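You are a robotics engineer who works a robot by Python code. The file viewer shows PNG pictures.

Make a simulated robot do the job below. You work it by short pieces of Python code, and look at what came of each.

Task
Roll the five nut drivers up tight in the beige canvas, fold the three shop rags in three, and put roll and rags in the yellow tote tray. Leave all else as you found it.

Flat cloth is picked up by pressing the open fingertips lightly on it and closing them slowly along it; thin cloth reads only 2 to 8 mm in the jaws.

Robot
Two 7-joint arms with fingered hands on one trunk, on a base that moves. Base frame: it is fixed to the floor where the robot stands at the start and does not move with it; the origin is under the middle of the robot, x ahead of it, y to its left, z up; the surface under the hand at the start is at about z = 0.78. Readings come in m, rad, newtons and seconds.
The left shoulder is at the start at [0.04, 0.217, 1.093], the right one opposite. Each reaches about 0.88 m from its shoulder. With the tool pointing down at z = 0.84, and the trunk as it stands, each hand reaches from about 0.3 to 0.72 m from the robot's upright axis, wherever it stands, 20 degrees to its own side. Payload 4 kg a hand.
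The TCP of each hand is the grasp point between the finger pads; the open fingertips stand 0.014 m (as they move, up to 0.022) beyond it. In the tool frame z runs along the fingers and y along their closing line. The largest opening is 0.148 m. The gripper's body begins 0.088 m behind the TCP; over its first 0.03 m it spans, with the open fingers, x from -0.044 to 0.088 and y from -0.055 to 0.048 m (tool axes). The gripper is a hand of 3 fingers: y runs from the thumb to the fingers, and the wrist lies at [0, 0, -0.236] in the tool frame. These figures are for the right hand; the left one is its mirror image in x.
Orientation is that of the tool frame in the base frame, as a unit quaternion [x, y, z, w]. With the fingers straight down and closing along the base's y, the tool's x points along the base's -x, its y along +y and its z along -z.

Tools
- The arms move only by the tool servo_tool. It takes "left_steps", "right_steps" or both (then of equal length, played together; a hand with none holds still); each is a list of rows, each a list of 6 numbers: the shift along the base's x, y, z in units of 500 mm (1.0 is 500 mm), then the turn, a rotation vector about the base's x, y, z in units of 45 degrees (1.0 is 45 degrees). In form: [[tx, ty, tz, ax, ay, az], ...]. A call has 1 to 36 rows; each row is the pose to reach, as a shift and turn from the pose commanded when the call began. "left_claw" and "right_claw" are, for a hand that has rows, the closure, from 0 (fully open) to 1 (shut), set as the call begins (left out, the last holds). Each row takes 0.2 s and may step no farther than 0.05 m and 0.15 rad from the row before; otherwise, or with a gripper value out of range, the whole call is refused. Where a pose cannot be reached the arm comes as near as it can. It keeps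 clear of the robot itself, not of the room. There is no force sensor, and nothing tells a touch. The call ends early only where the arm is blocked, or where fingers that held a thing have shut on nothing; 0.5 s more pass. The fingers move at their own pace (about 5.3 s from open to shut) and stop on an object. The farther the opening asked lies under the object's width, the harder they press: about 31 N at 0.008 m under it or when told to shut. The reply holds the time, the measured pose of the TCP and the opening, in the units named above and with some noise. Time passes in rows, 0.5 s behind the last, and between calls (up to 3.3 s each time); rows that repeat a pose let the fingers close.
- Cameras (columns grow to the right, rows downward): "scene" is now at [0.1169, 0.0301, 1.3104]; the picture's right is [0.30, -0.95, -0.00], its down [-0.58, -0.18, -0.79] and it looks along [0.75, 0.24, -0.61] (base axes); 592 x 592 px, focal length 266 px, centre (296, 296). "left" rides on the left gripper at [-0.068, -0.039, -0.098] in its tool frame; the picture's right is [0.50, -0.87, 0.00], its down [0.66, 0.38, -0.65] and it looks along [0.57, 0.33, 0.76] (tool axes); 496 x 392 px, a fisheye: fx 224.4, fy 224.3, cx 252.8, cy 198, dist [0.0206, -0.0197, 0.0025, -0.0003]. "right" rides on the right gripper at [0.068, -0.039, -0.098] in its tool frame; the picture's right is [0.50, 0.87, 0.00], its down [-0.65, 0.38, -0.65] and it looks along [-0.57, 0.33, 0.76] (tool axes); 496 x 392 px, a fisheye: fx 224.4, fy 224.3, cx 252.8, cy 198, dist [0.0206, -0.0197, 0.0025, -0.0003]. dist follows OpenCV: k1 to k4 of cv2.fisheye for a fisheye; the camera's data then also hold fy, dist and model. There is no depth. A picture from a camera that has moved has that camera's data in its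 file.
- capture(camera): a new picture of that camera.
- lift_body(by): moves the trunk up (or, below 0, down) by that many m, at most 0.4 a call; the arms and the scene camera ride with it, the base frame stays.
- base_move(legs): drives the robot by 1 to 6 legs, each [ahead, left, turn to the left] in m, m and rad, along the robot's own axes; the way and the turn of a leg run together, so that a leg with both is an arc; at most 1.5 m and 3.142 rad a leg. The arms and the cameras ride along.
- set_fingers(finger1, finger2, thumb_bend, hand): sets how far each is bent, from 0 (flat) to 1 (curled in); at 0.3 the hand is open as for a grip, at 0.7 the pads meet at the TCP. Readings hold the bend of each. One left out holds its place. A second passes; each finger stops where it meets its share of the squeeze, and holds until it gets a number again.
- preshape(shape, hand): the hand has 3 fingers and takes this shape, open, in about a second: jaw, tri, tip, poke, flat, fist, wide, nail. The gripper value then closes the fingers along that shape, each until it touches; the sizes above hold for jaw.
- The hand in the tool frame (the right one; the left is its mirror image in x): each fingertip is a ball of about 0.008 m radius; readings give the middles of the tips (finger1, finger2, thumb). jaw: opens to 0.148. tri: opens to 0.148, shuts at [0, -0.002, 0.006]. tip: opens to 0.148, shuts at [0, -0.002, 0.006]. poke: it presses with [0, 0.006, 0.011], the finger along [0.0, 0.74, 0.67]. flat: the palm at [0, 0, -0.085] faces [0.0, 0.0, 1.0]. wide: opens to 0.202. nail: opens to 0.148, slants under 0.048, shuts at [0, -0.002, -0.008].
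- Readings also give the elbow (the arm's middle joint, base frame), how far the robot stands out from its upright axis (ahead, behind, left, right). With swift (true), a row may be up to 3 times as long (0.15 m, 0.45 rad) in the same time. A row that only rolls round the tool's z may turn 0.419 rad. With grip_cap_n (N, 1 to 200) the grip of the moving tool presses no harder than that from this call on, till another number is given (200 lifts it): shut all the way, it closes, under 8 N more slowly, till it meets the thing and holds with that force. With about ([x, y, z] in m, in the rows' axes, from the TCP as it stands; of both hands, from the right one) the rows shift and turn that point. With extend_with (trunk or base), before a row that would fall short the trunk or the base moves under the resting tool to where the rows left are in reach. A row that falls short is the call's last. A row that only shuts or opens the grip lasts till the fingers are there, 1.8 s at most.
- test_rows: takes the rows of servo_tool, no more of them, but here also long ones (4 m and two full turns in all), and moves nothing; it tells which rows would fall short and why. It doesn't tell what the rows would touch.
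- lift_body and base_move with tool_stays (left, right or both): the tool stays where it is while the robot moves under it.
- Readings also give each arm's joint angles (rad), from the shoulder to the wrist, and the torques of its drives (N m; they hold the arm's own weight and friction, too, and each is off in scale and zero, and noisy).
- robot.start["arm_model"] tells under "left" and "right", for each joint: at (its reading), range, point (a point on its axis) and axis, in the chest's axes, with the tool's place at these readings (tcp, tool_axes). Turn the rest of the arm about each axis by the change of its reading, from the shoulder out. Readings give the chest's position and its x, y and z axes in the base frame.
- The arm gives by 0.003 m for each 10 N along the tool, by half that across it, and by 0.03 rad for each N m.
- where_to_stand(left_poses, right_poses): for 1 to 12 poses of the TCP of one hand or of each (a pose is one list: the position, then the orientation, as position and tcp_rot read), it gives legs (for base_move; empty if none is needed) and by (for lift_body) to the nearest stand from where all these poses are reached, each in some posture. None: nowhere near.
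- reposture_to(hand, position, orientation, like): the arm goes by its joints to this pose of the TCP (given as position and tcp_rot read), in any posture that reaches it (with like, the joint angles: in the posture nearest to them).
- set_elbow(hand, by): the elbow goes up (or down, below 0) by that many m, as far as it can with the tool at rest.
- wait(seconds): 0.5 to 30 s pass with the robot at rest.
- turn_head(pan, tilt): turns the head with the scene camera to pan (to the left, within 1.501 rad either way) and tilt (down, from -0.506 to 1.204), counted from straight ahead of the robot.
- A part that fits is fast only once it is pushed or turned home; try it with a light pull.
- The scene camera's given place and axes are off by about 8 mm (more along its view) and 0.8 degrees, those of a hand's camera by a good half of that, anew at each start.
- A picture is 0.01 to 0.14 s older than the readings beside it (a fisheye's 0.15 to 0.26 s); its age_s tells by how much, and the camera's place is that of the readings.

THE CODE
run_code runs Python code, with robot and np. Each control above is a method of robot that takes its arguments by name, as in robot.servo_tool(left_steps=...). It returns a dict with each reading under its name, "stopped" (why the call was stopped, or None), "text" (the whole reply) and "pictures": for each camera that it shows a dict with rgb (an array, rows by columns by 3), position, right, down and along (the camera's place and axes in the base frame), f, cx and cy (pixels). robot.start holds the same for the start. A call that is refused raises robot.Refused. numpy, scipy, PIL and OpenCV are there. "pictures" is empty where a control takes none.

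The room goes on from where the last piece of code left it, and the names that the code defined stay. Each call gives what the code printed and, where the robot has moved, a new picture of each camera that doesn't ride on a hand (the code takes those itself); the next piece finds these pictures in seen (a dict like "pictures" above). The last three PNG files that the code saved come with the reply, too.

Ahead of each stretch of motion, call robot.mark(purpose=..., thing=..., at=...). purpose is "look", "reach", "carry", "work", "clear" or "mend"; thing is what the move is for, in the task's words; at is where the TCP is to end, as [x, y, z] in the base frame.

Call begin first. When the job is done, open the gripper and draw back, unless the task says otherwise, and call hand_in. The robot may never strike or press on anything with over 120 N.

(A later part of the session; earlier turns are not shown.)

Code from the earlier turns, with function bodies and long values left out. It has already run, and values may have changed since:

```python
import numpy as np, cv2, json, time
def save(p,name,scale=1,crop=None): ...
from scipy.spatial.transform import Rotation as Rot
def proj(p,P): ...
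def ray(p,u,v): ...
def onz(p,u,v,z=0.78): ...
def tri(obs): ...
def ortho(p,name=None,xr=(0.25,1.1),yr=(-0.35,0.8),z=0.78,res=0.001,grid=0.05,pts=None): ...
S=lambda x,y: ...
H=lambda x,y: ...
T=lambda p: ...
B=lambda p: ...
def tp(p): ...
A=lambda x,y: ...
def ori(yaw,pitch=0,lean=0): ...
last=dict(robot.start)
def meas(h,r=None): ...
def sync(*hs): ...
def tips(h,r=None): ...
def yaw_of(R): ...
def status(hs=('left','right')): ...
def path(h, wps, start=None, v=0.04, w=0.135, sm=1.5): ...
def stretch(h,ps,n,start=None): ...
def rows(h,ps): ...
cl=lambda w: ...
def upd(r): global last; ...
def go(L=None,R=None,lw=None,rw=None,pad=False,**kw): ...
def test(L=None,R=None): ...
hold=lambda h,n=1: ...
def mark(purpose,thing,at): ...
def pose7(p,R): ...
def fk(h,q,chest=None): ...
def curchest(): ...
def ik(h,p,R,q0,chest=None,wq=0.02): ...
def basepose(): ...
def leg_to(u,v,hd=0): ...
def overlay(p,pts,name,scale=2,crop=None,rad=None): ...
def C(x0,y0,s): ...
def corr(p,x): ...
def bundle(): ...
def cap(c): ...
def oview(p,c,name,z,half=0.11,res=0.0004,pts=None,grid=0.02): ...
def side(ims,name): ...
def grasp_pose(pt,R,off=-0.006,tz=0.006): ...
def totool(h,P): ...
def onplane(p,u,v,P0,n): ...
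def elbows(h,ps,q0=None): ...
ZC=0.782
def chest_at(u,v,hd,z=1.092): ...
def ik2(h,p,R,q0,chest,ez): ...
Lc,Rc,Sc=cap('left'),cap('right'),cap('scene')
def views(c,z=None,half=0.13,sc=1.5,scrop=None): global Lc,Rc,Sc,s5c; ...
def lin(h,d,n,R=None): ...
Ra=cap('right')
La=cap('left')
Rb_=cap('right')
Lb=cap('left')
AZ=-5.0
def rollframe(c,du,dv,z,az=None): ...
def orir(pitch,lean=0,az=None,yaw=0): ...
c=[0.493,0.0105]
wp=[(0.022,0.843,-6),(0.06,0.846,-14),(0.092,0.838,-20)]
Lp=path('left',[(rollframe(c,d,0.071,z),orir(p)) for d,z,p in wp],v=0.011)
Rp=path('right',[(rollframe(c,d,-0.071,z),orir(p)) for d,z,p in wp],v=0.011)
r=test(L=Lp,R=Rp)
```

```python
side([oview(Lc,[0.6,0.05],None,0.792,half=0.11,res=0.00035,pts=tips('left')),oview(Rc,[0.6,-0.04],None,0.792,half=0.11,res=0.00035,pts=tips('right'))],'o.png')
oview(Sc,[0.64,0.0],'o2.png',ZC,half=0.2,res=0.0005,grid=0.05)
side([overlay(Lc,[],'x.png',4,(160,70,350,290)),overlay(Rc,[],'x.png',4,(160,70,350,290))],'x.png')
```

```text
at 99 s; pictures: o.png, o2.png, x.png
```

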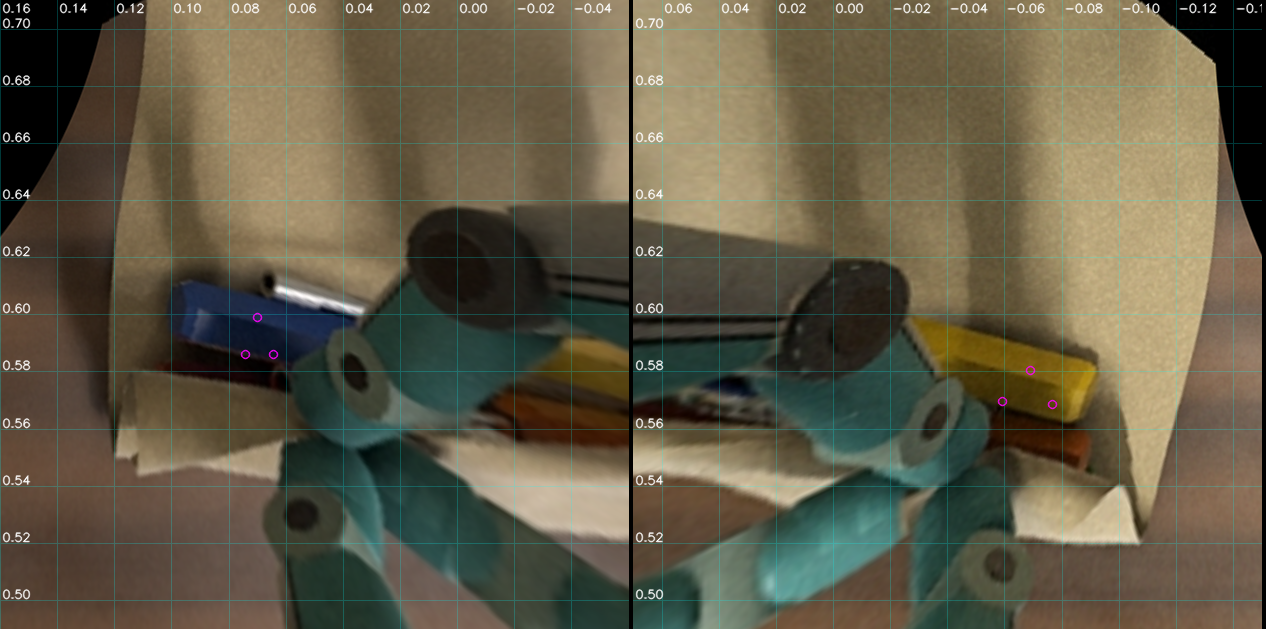

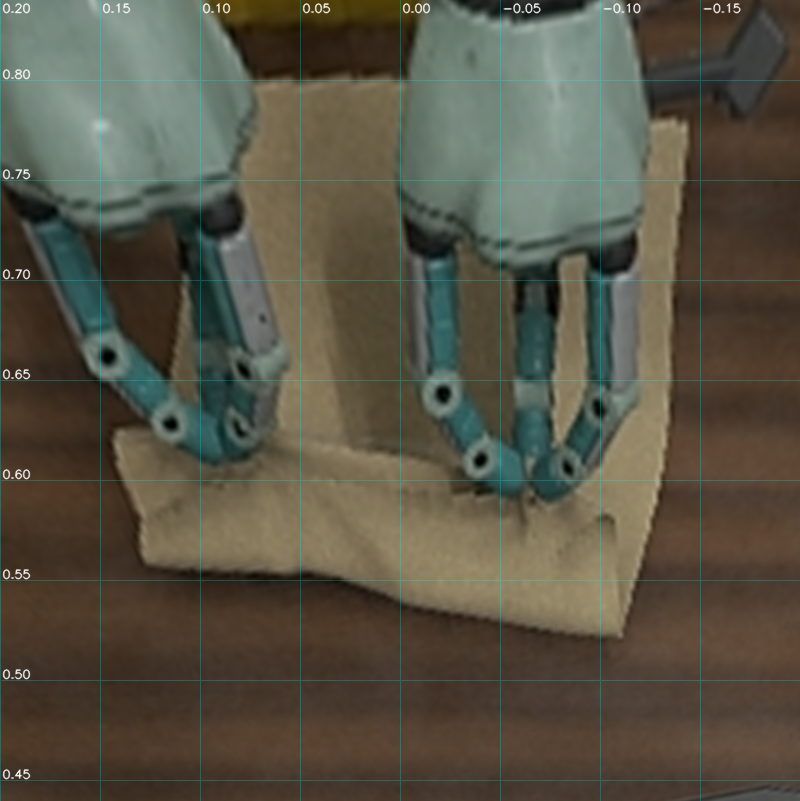

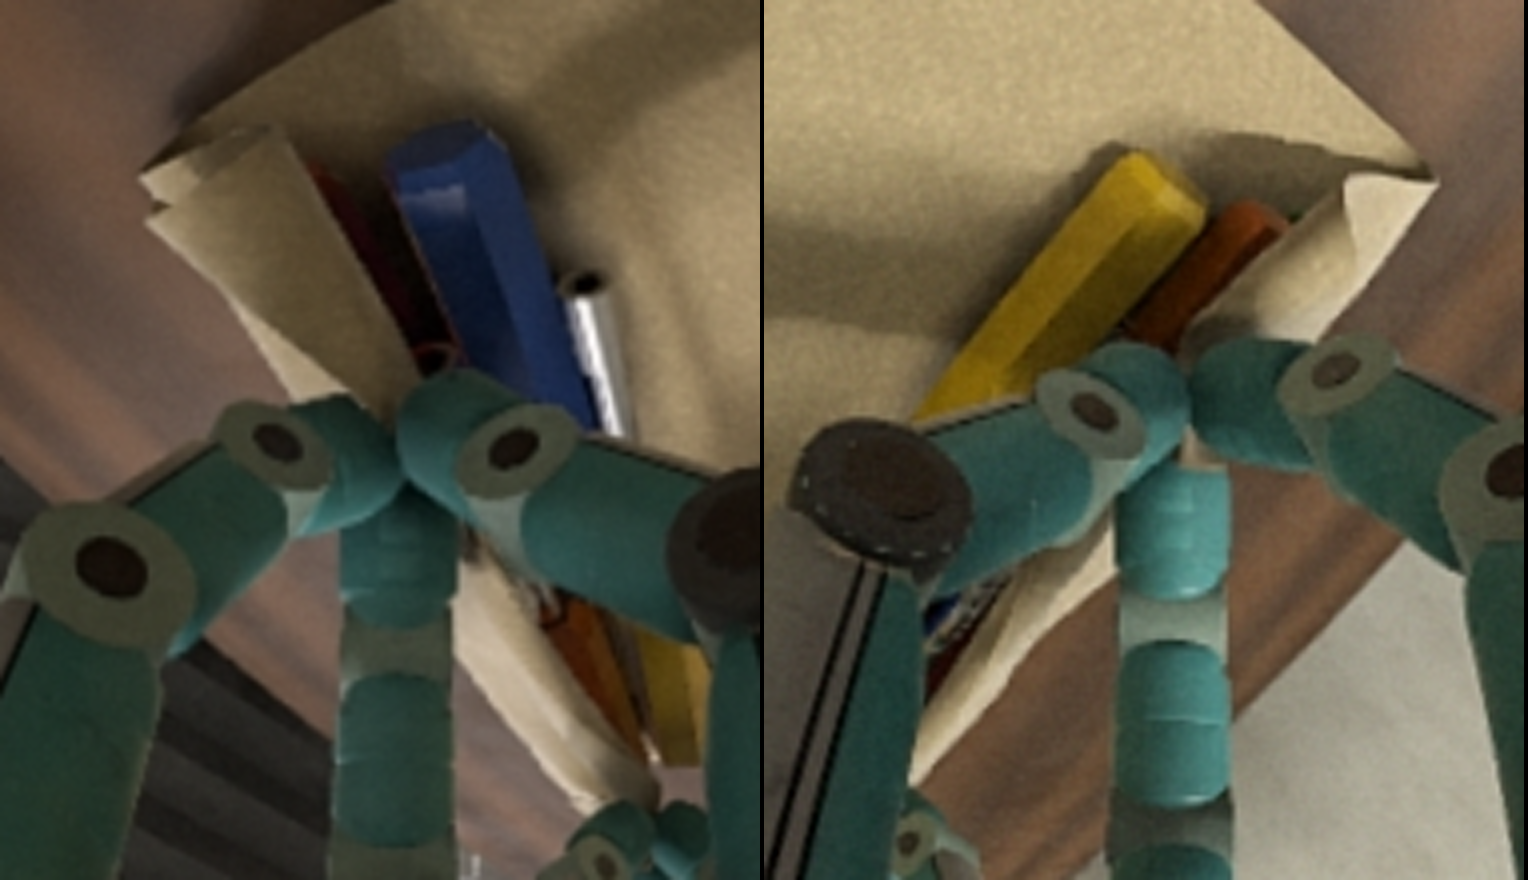

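```python
Lp=path('left',[([0.615,0.069,0.829],orir(-24)),([0.632,0.068,0.818],orir(-26))],v=0.008);Rp=path('right',[([0.603,-0.072,0.829],orir(-24)),([0.621,-0.073,0.818],orir(-26))],v=0.008)
r=test(L=Lp,R=Rp)
if 'every row' in r['text']:
    go(L=Lp,R=Rp);status();views([0.60,0.01])
    side([oview(Lc,[0.62,0.05],None,0.792,half=0.11,res=0.00035,pts=tips('left')),oview(Rc,[0.62,-0.04],None,0.792,half=0.11,res=0.00035,pts=tips('right'))],'o.png')
```

```text
every row is in reach
left fingertips at the last pose, as now bent (base frame): [[0.545, 0.317, 0.813], [0.549, 0.308, 0.814], [0.557, 0.319, 0.807]]
right fingertips at the last pose, as now bent (base frame): [[0.592, 0.173, 0.814], [0.586, 0.19, 0.814], [0.599, 0.184, 0.809]]
left p [0.633  0.0661 0.8183] err [ 1.  -1.9  0.3] rerr [-0.1 -0.2 -0. ] yaw -5 z [-0.43  0.04 -0.9 ] w 0.0 elb [0.493 0.172 1.128]
    q [1.714, 0.063, -2.19, 0.962, -1.497, 1.922, -0.192] tq [18.45, 1.29, 5.29, -3.97, -0.46, 0.35, -0.05] bend [0.71, 0.7, 0.69]
    tips [[0.6276, 0.0688, 0.8137], [0.6278, 0.0589, 0.8134], [0.6401, 0.0648, 0.807]]
right p [ 0.6211 -0.075   0.8173] err [ 0.1 -2.  -0.7] rerr [-0.2 -0.3  0.2] yaw -5 z [-0.43  0.03 -0.9 ] w 0.0 elb [ 0.585 -0.328  1.069]
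    q [1.511, 0.291, -1.669, 1.272, -1.796, 1.93, 0.618] tq [19.84, -0.22, 5.94, -0.11, 0.32, 0.2, -0.05] bend [0.68, 0.68, 0.7]
    tips [[0.6111, -0.0821, 0.8137], [0.6121, -0.0655, 0.814], [0.6224, -0.0744, 0.8084]]
t 101.3 stopped None chest [ 0.144 -0.117  1.093]
at 101 s; pictures: scene, h.png, s.png, o.png
```

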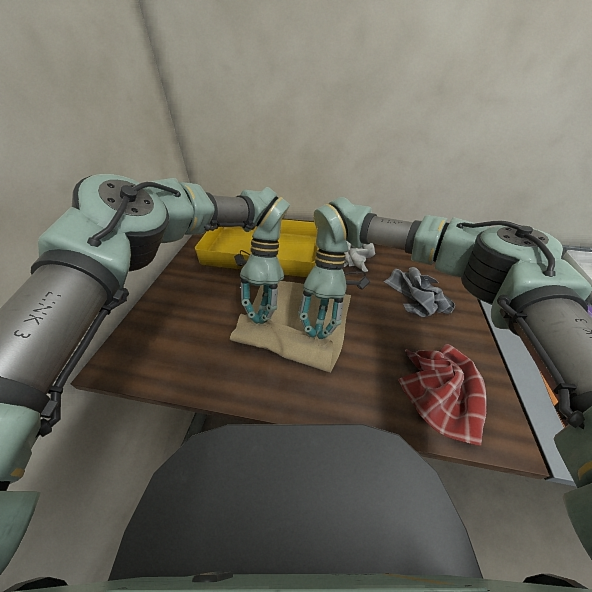

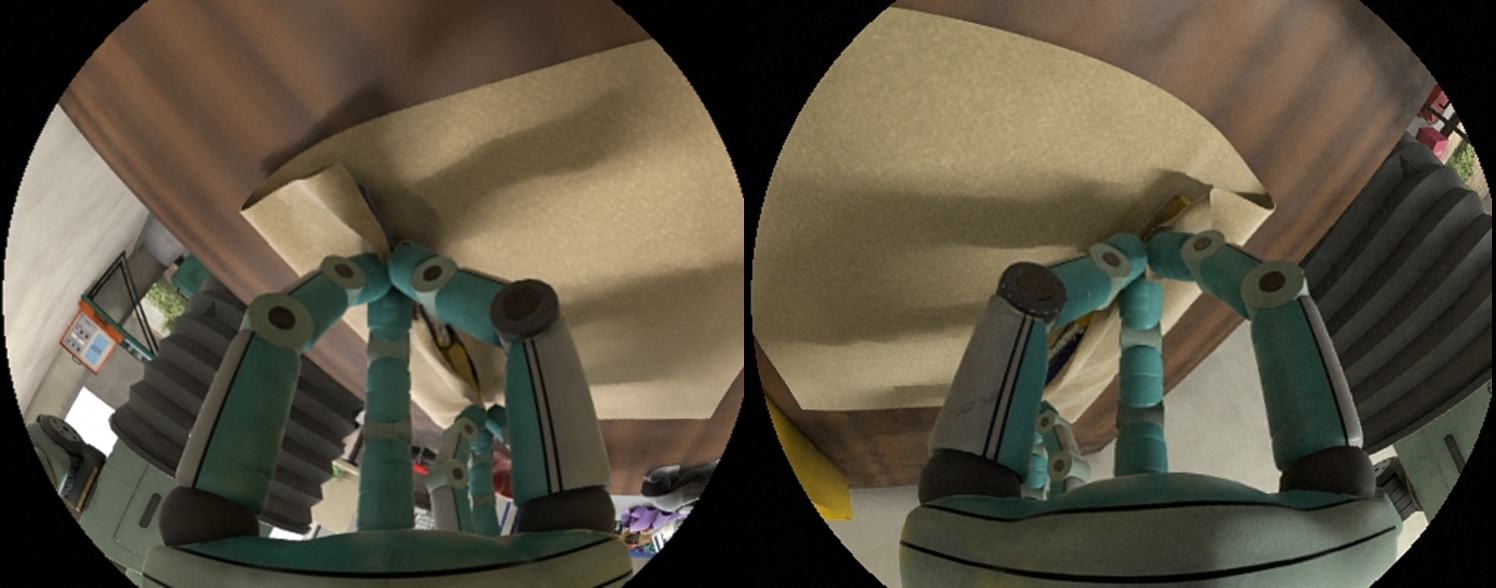

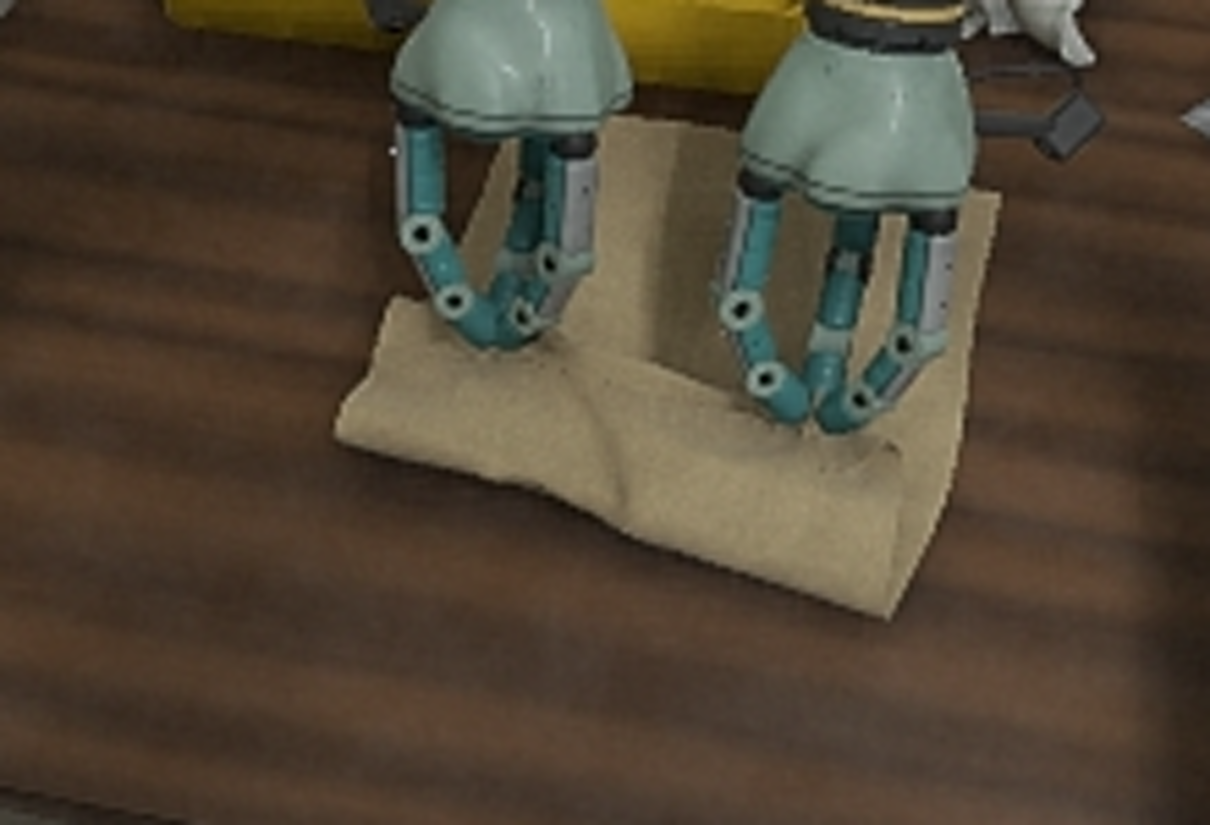

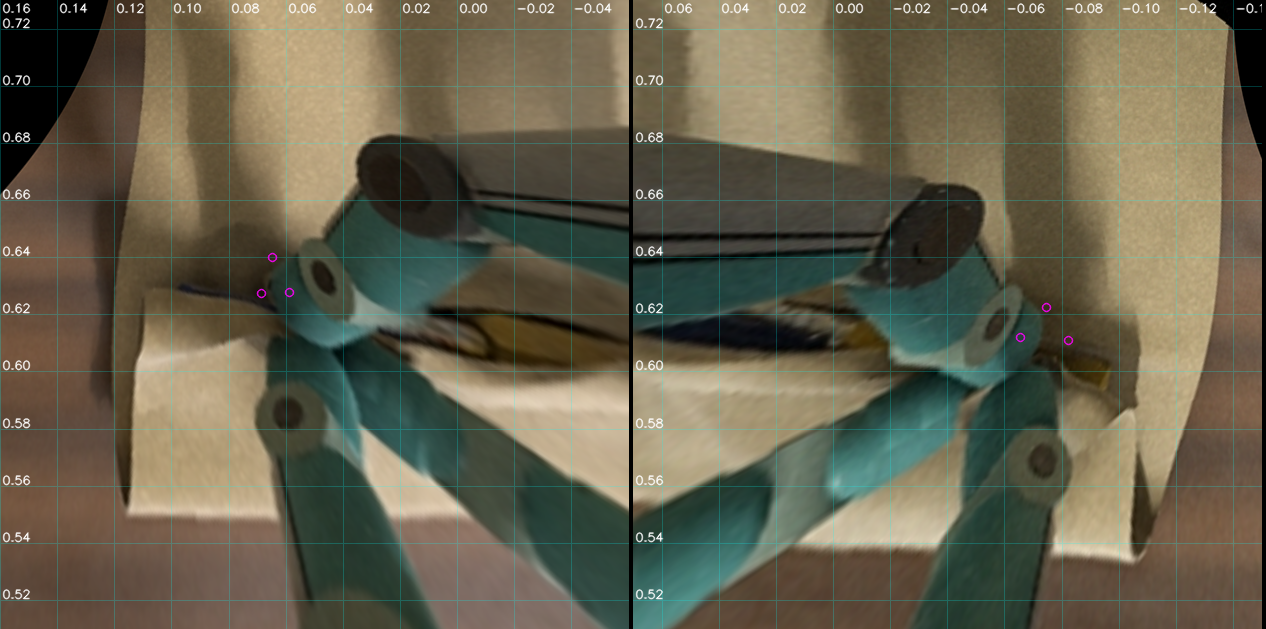

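```python
Lp=hold('left',2)+path('left',[([0.640,0.068,0.828],orir(-24),0.005),([0.625,0.07,0.86],orir(-8),0.012)]);Rp=hold('right',2)+path('right',[([0.629,-0.073,0.828],orir(-24),0.005),([0.61,-0.072,0.86],orir(-8),0.012)])
go(L=Lp,R=Rp,lw=0.055,rw=0.055);status();views([0.60,0.01])
side([oview(Lc,[0.62,0.05],None,0.792,half=0.11,res=0.00035),oview(Rc,[0.62,-0.04],None,0.792,half=0.11,res=0.00035)],'o.png')
```

```text
left p [0.6244 0.0688 0.8596] err [-0.6 -1.2 -0.4] rerr [-0.2  0.   0. ] yaw -5 z [-0.14  0.01 -0.99] w 0.0565 elb [0.459 0.248 1.184]
    q [1.864, 0.293, -2.054, 1.485, -1.599, 1.566, 0.288] tq [16.76, 0.94, 6.53, -3.07, -0.37, 0.08, -0.04] bend [0.55, 0.55, 0.55]
    tips [[0.6089, 0.1011, 0.856], [0.6038, 0.0396, 0.8563], [0.6587, 0.066, 0.8491]]
right p [ 0.6104 -0.0733  0.8594] err [ 0.4 -1.3 -0.6] rerr [-0.  -0.3  0.1] yaw -5 z [-0.13  0.01 -0.99] w 0.055 elb [ 0.585 -0.351  1.109]
    q [1.621, 0.356, -1.637, 1.653, -1.976, 1.838, 0.99] tq [18.58, -0.81, 7.18, -1.25, 0.13, -0.07, -0.08] bend [0.55, 0.55, 0.55]
    tips [[0.5893, -0.103, 0.8563], [0.5946, -0.041, 0.8551], [0.6453, -0.0754, 0.8479]]
t 105.3 stopped None chest [ 0.144 -0.117  1.093]
at 105 s; pictures: scene, h.png, s.png, o.png
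```

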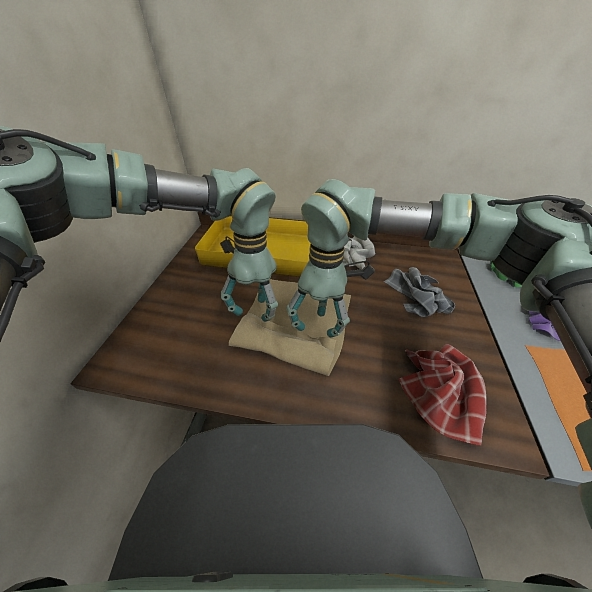

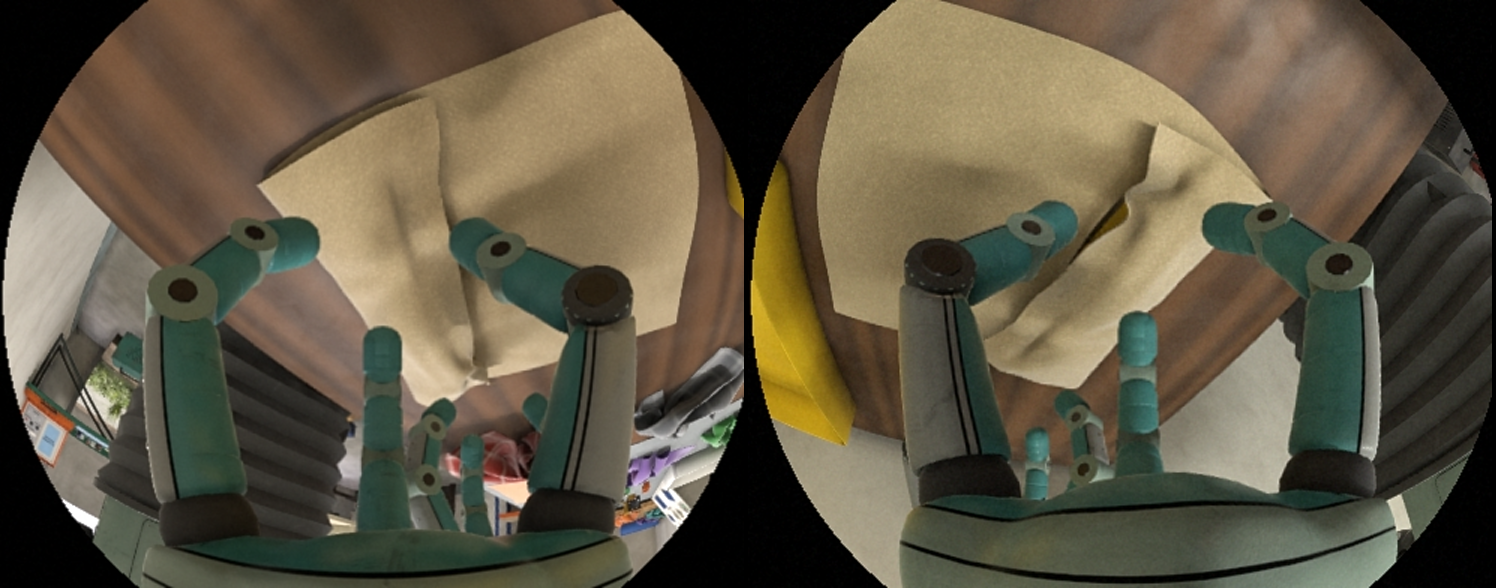

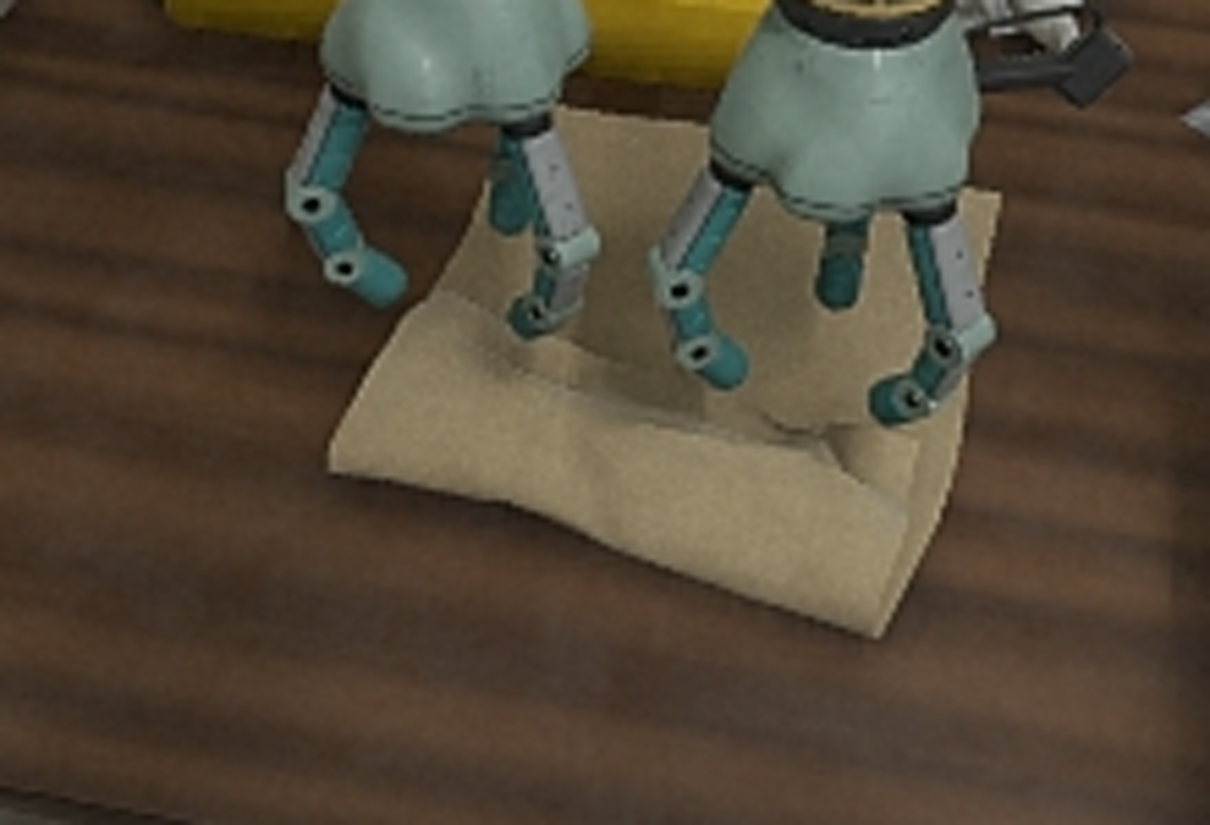

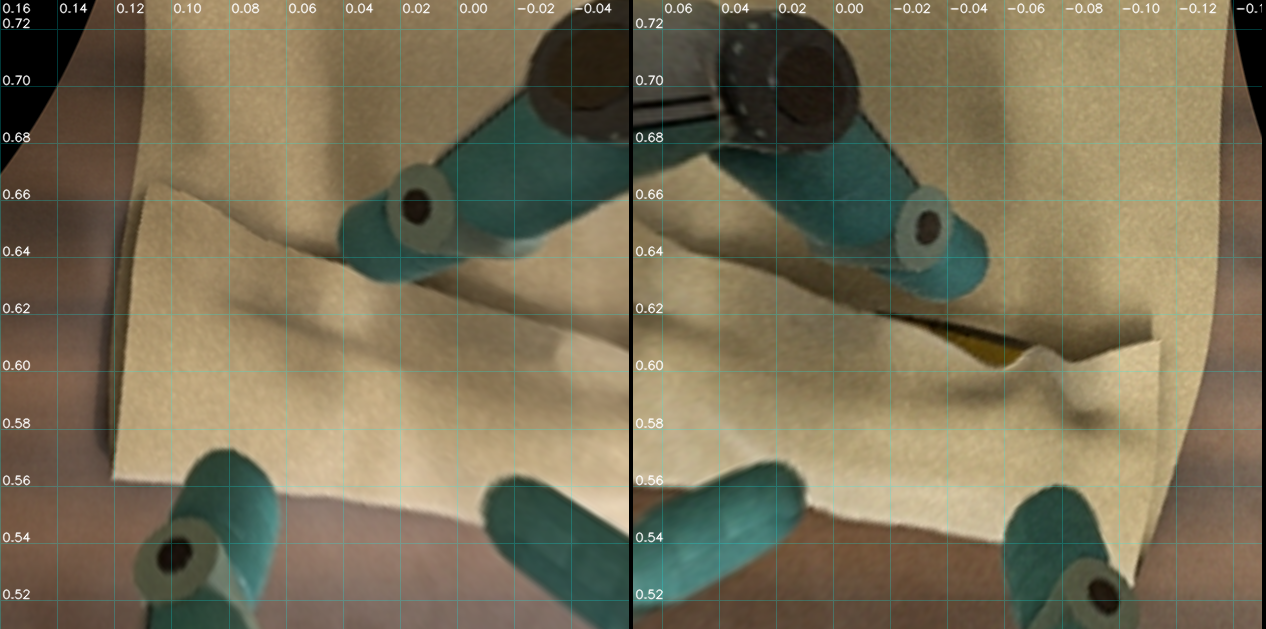

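```python
ch=curchest()
for u,pt in[(0.58,15),(0.53,20),(0.56,-20),(0.54,-40),(0.58,-40),(0.51,-55),(0.54,-55),(0.57,-55),(0.51,-65),(0.54,-65)]:
    print(u,pt,end=' ')
    for h,dv in(('left',0.068),('right',-0.068)):
        q,e,er,pts=ik2(h,rollframe([u,0.0],0,dv,0.83),orir(pt),np.array(last[h+'_joint angles']),ch,1.2);print('  ',h[0],'e %.3f %.2f'%(e,er),pts[3].round(2),q.round(1),end='')
    print()
def both(wps,c=(0,0),az=None,dv=0.068,v=0.012,w=0.1,**k):
    # wps: (u,z,pitch[,speed]) along the roll frame
    return [path(h,[(rollframe(c,x[0],s*dv,x[1],az),orir(x[2],0,az))+tuple(x[3:]) for x in wps],v=v,w=w,**k) for h,s in(('left',1),('right',-1))]
for e in[(0.53,-55),(0.55,-50),(0.56,-45)]:
    Lp,Rp=both([(0,0.81,15),(e[0]-0.58,0.835,e[1]),(e[0]-0.58+0.04,0.835,e[1])],c=[0.58,0.0],v=0.03);print(e);test(L=Lp,R=Rp)
```

```text
0.58 15    l e 0.000 0.00 [0.43 0.29 1.2 ] [ 1.9  0.4 -2.2  2.1 -2.1  1.1  1.1]   r e 0.000 0.00 [ 0.57 -0.3   1.2 ] [ 1.9  0.2 -2.1  2.  -2.1  1.4  1.7]
0.53 20    l e 0.000 0.00 [0.42 0.31 1.2 ] [ 1.9  0.5 -2.2  2.3 -2.4  1.2  1.3]   r e 0.000 0.00 [ 0.57 -0.27  1.2 ] [ 1.9  0.1 -2.1  2.2 -2.3  1.5  2. ]
0.56 -20    l e 0.000 0.00 [0.47 0.22 1.2 ] [ 1.9  0.2 -2.3  1.5 -1.3  1.5  0.2]   r e 0.000 0.00 [ 0.57 -0.31  1.19] [ 1.9  0.2 -2.2  1.6 -1.2  1.3  1. ]
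0.54 -40    l e 0.000 0.00 [0.49 0.16 1.17] [ 1.8  0.  -2.5  1.2 -1.1  1.9 -0.2]   r e 0.000 0.00 [ 0.58 -0.3   1.16] [ 1.8  0.2 -2.3  1.4 -0.9  1.5  0.6]
0.58 -40    l e 0.000 0.00 [0.5  0.13 1.13] [ 1.7 -0.1 -2.5  0.9 -1.2  2.1 -0.5]   r e 0.000 0.00 [ 0.58 -0.28  1.14] [ 1.8  0.1 -2.3  1.2 -1.   1.7  0.4]
0.51 -55    l e 0.000 0.00 [0.5  0.14 1.12] [ 1.7 -0.  -2.5  1.  -1.3  2.2 -0.5]   r e 0.000 0.00 [ 0.58 -0.26  1.15] [ 1.8  0.1 -2.5  1.3 -0.6  1.7  0.2]
0.54 -55    l e 0.000 0.00 [0.5  0.12 1.09] [ 1.6 -0.1 -2.5  0.8 -1.5  2.5 -0.7]   r e 0.000 0.00 [ 0.58 -0.26  1.13] [ 1.7  0.1 -2.5  1.1 -0.7  1.8  0.2]
0.57 -55    l e 0.005 0.03 [0.5  0.1  1.07] [ 1.6 -0.1 -2.5  0.5 -1.8  2.8 -1.1]   r e 0.000 0.00 [ 0.58 -0.24  1.11] [ 1.7  0.  -2.5  0.9 -0.8  2.   0. ]
0.51 -65    l e 0.000 0.00 [0.5  0.12 1.07] [ 1.6 -0.1 -2.5  0.8 -1.7  2.8 -1. ]   r e 0.000 0.00 [ 0.58 -0.25  1.11] [ 1.7  0.  -2.5  1.2 -0.6  1.9  0. ]
0.54 -65    l e 0.011 0.07 [0.5  0.12 1.07] [ 1.6 -0.1 -2.5  0.7 -1.7  2.8 -1. ]   r e 0.000 0.00 [ 0.58 -0.24  1.09] [ 1.6  0.  -2.5  1.  -0.8  2.1 -0.1]
(0.53, -55)
left hand would fall short: row 20 (row 20: joint 3, 6 at its end (1 is at the shoulder); short by 0.01 m and 0.0 rad; no clear posture reaches the last pose from here; it does with the base 0.1 m ahead and 0.0 to the left; it does with the tool turned by [0.087, -0.244, 0.0] rad about the base axes; with extend_with the robot looks for a place from which the rows are in reach)
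left fingertips at the last pose, as now bent (base frame): [[0.475, 0.319, 0.846], [0.495, 0.261, 0.846], [0.514, 0.3, 0.802]]
right fingertips at the last pose, as now bent (base frame): [[0.539, 0.132, 0.845], [0.519, 0.191, 0.846], [0.558, 0.171, 0.801]]
(0.55, -50)
left hand would fall short: row 19 (row 19: joint 3, 6 at its end (1 is at the shoulder); short by 0.009 m and 0.0 rad; no clear posture reaches the last pose from here; it does with the base 0.1 m ahead and 0.0 to the left; it does with the tool turned by [0.087, -0.244, 0.0] rad about the base axes; with extend_with the robot looks for a place from which the rows are in reach)
left fingertips at the last pose, as now bent (base frame): [[0.493, 0.325, 0.845], [0.513, 0.267, 0.845], [0.536, 0.307, 0.804]]
right fingertips at the last pose, as now bent (base frame): [[0.557, 0.138, 0.844], [0.537, 0.197, 0.844], [0.58, 0.179, 0.803]]
(0.56, -45)
every row is in reach
left fingertips at the last pose, as now bent (base frame): [[0.501, 0.329, 0.843], [0.522, 0.27, 0.844], [0.548, 0.312, 0.805]]
right fingertips at the last pose, as now bent (base frame): [[0.566, 0.141, 0.843], [0.546, 0.2, 0.843], [0.592, 0.183, 0.805]]
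at 105 s; pictures: scene
```

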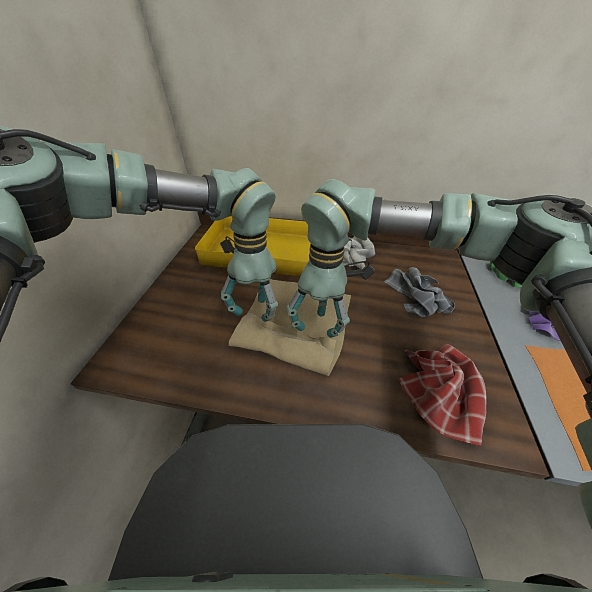

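```python
print([onz(Sc,*s5c(*q),0.787).round(4) for q in[(330,470),(500,503),(620,555),(750,600),(880,637)]])
mark('work','beige canvas',[0.58,0.0,0.80])
upd(robot.set_fingers(finger1=0.6,finger2=0.6,thumb_bend=0.34,hand='left'));upd(robot.set_fingers(finger1=0.6,finger2=0.6,thumb_bend=0.42,hand='right'))
print(last['left_fingertips'],last['right_fingertips'])
def by_thumb(h,pt,R,ft=None):
    ft=np.array(last[h+'_fingertips']) if ft is None else ft
    return (np.array(pt)-R.apply(ft[2]),R)
def by_rear(h,pt,R,ft=None):
    ft=np.array(last[h+'_fingertips']) if ft is None else ft
    return (np.array(pt)-R.apply((ft[0]+ft[1])/2),R)
AZ=-6
Lp=path('left',[by_thumb('left',[0.640,0.064,0.83],orir(8))+(0.02,),by_thumb('left',[0.640,0.064,0.812],orir(8))+(0.01,)])
Rp=path('right',[by_thumb('right',[0.596,-0.071,0.83],orir(15))+(0.02,),by_thumb('right',[0.596,-0.071,0.8105],orir(15))+(0.01,)])
go(L=Lp,R=Rp);status();views([0.60,0.01])
side([oview(Lc,[0.6,0.05],None,0.797,half=0.11,res=0.00035,pts=tips('left')),oview(Rc,[0.6,-0.04],None,0.797,half=0.11,res=0.00035,pts=tips('right'))],'o.png')
```

```text
[array([0.5606, 0.1207, 0.787 ]), array([0.5587, 0.0472, 0.787 ]), array([ 0.5447, -0.006 ,  0.787 ]), array([ 0.5351, -0.0596,  0.787 ]), array([ 0.5293, -0.1104,  0.787 ])]
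[[-0.0228, 0.012, 0.006], [0.0227, 0.0132, 0.007], [-0.0004, -0.08, 0.0048]] [[0.0233, 0.0124, 0.0055], [-0.0233, 0.0141, 0.0061], [0.0, -0.059, 0.006]]
left p [0.56   0.0713 0.8053] err [-0.5 -0.6 -0.3] rerr [-0.2  0.1  0. ] yaw -6 z [ 0.14 -0.02 -0.99] w 0.0806 elb [0.43  0.306 1.166]
    q [1.838, 0.469, -2.105, 2.049, -2.032, 1.239, 0.935] tq [13.8, 0.1, 6.54, -2.09, -0.49, -0.1, -0.06] bend [0.6, 0.6, 0.35]
    tips [[0.5514, 0.0951, 0.7976], [0.5456, 0.05, 0.7966], [0.6395, 0.0634, 0.8116]]
right p [ 0.5377 -0.0664  0.8   ] err [-0.1 -1.6 -1. ] rerr [0.2 0.1 0.1] yaw -6 z [ 0.26 -0.02 -0.97] w 0.0614 elb [ 0.585 -0.311  1.089]
    q [1.58, 0.246, -1.805, 2.145, -2.494, 1.852, 1.649] tq [16.26, 0.5, 6.27, 0.06, -0.13, -0.15, -0.18] bend [0.6, 0.6, 0.43]
    tips [[0.5248, -0.0885, 0.7914], [0.5291, -0.0421, 0.7909], [0.5969, -0.073, 0.8097]]
t 110.2 stopped None chest [ 0.143 -0.116  1.092]
at 110 s; pictures: scene, h.png, s.png, o.png
```

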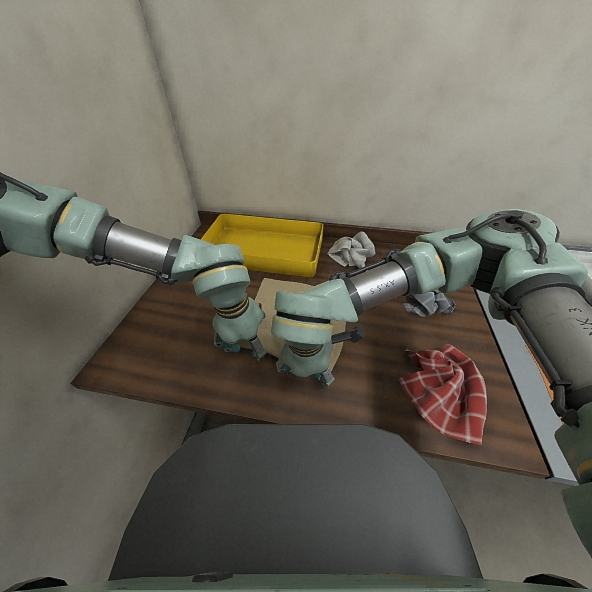

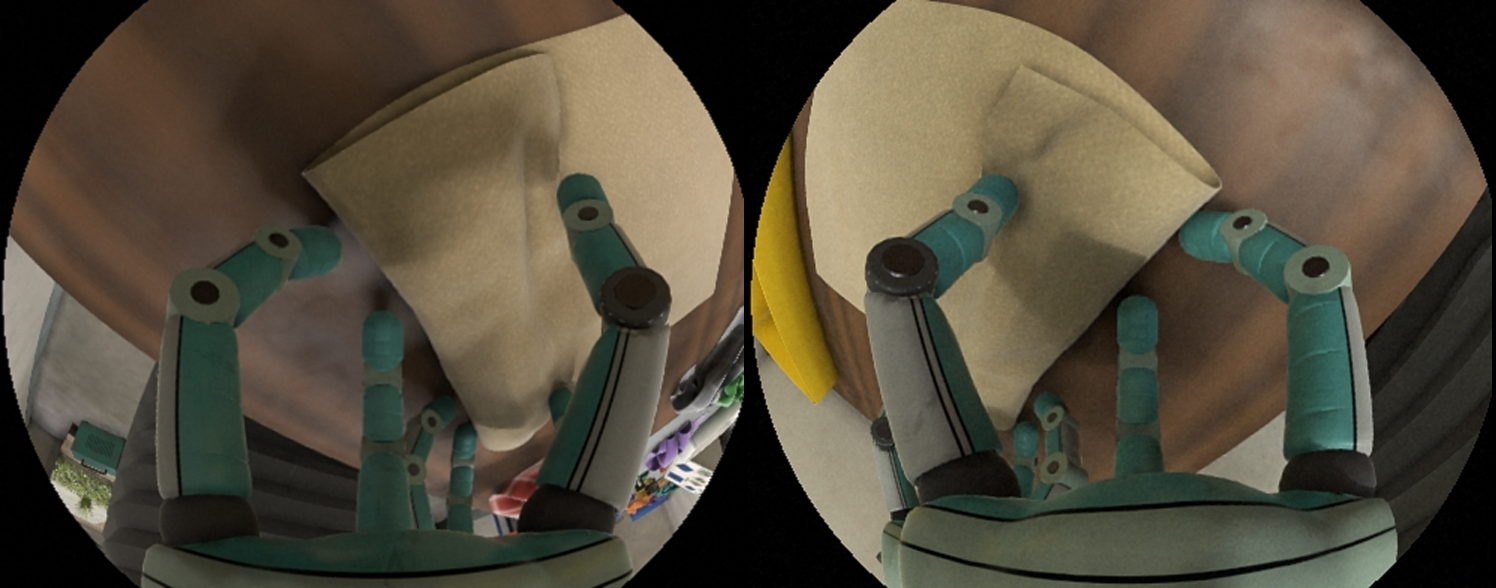

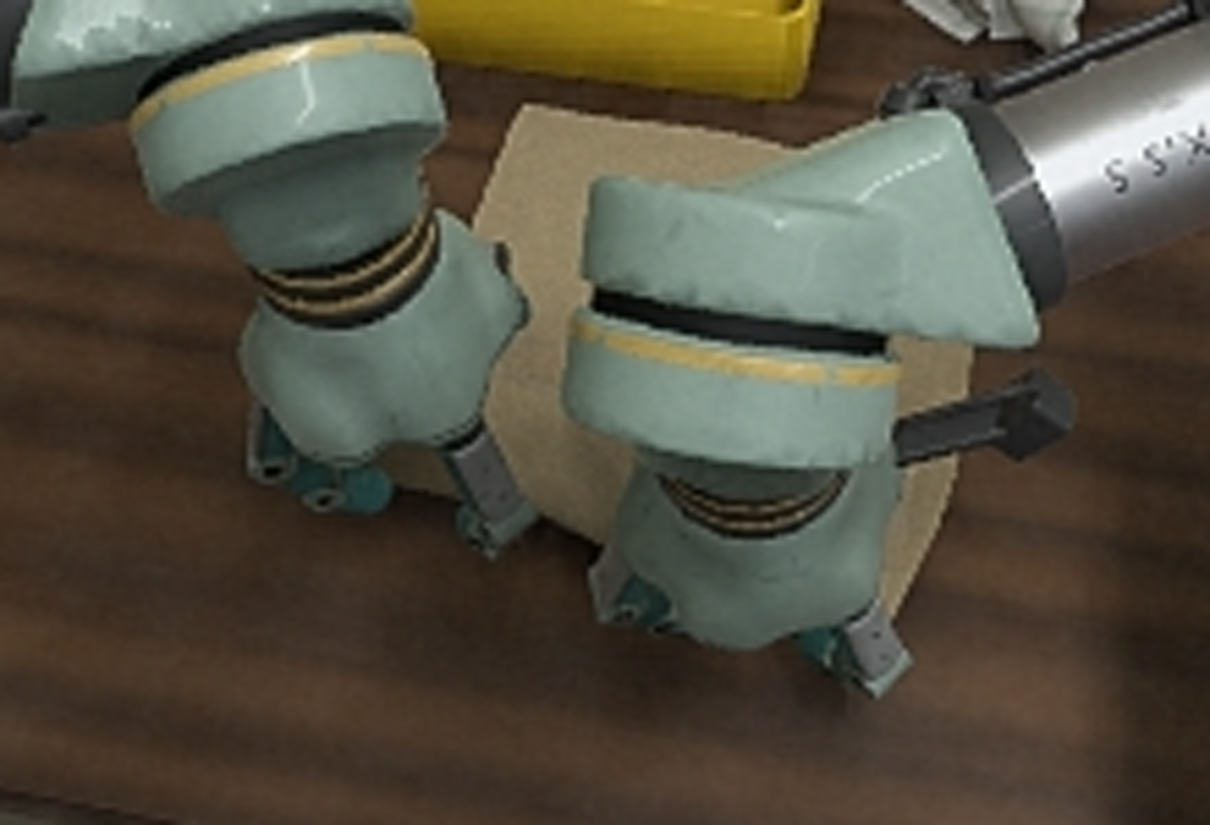

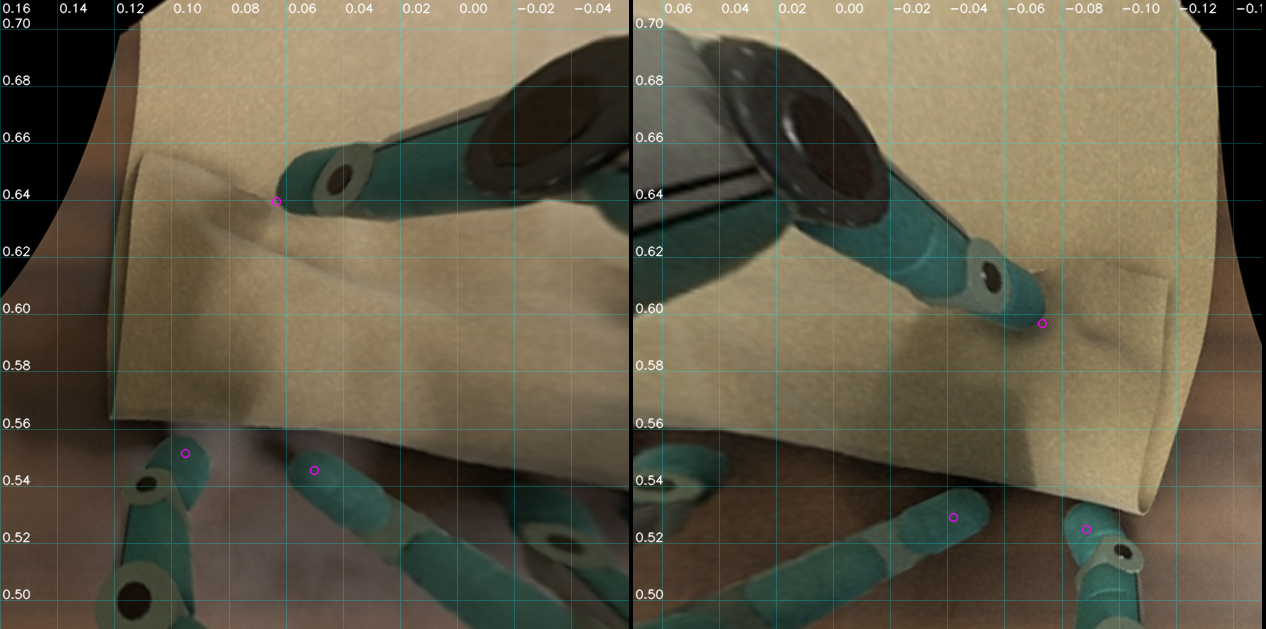

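```python
Lp=path('left',[by_thumb('left',[0.643,0.064,0.804],orir(6)),by_thumb('left',[0.644,0.064,0.7975],orir(4.5))],v=0.004)
Rp=path('right',[by_thumb('right',[0.607,-0.070,0.8075],orir(13)),by_thumb('right',[0.615,-0.070,0.7985],orir(6.5))],v=0.004)
go(L=Lp,R=Rp);status();Rm=cap('right')
go(L=hold('left'),R=hold('right'),lw=0.02,rw=0.02,grip_cap_n=11);status();views([0.60,0.01])
side([oview(Lc,[0.6,0.05],None,0.797,half=0.11,res=0.00035,pts=tips('left')),oview(Rc,[0.6,-0.04],None,0.797,half=0.11,res=0.00035,pts=tips('right'))],'o.png')
```

```text
left p [0.5639 0.0712 0.7965] err [-0.4 -0.8  0.5] rerr [-0.2 -0.   0. ] yaw -6 z [ 0.08 -0.01 -1.  ] w 0.081 elb [0.437 0.3   1.16 ]
    q [1.815, 0.447, -2.105, 1.974, -1.957, 1.248, 0.85] tq [13.51, 1.13, 6.04, -2.04, -0.65, -0.16, -0.02] bend [0.6, 0.6, 0.35]
    tips [[0.5531, 0.0952, 0.7892], [0.5494, 0.0495, 0.7896], [0.6436, 0.0632, 0.7981]]
right p [ 0.5549 -0.0644  0.797 ] err [-0.2 -1.1 -0.7] rerr [ 0.1 -0.2  0.1] yaw -6 z [ 0.12 -0.01 -0.99] w 0.0618 elb [ 0.585 -0.333  1.077]
    q [1.543, 0.304, -1.738, 2.005, -2.332, 1.773, 1.473] tq [16.5, 0.21, 6.25, 0.66, -0.11, -0.11, -0.02] bend [0.6, 0.6, 0.43]
    tips [[0.5406, -0.0849, 0.7906], [0.544, -0.0402, 0.7894], [0.6148, -0.071, 0.7981]]
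t 113.0 stopped None chest [ 0.143 -0.116  1.092]
left p [0.5649 0.0697 0.7971] err [ 0.6 -2.3  1.1] rerr [-0.3 -0.3 -0.2] yaw -6 z [ 0.08 -0.01 -1.  ] w 0.059 elb [0.436 0.299 1.16 ]
    q [1.815, 0.447, -2.103, 1.976, -1.962, 1.246, 0.855] tq [13.35, 0.98, 4.96, -1.77, -0.23, 0.4, -0.03] bend [0.69, 0.65, 0.45]
    tips [[0.5602, 0.0801, 0.794], [0.5504, 0.0585, 0.7924], [0.6211, 0.0641, 0.7967]]
right p [ 0.5554 -0.0647  0.7976] err [ 0.3 -1.4 -0.1] rerr [ 0.  -0.4  0.1] yaw -6 z [ 0.12 -0.01 -0.99] w 0.0458 elb [ 0.586 -0.332  1.078]
    q [1.545, 0.304, -1.74, 2.007, -2.335, 1.775, 1.475] tq [15.74, -0.62, 5.63, 0.57, 0.38, -0.01, -0.12] bend [0.72, 0.71, 0.49]
    tips [[0.551, -0.0701, 0.7964], [0.5504, -0.0571, 0.7946], [0.6004, -0.0689, 0.7975]]
t 114.5 stopped None chest [ 0.143 -0.117  1.092]
at 115 s; pictures: scene, h.png, s.png, o.png
```

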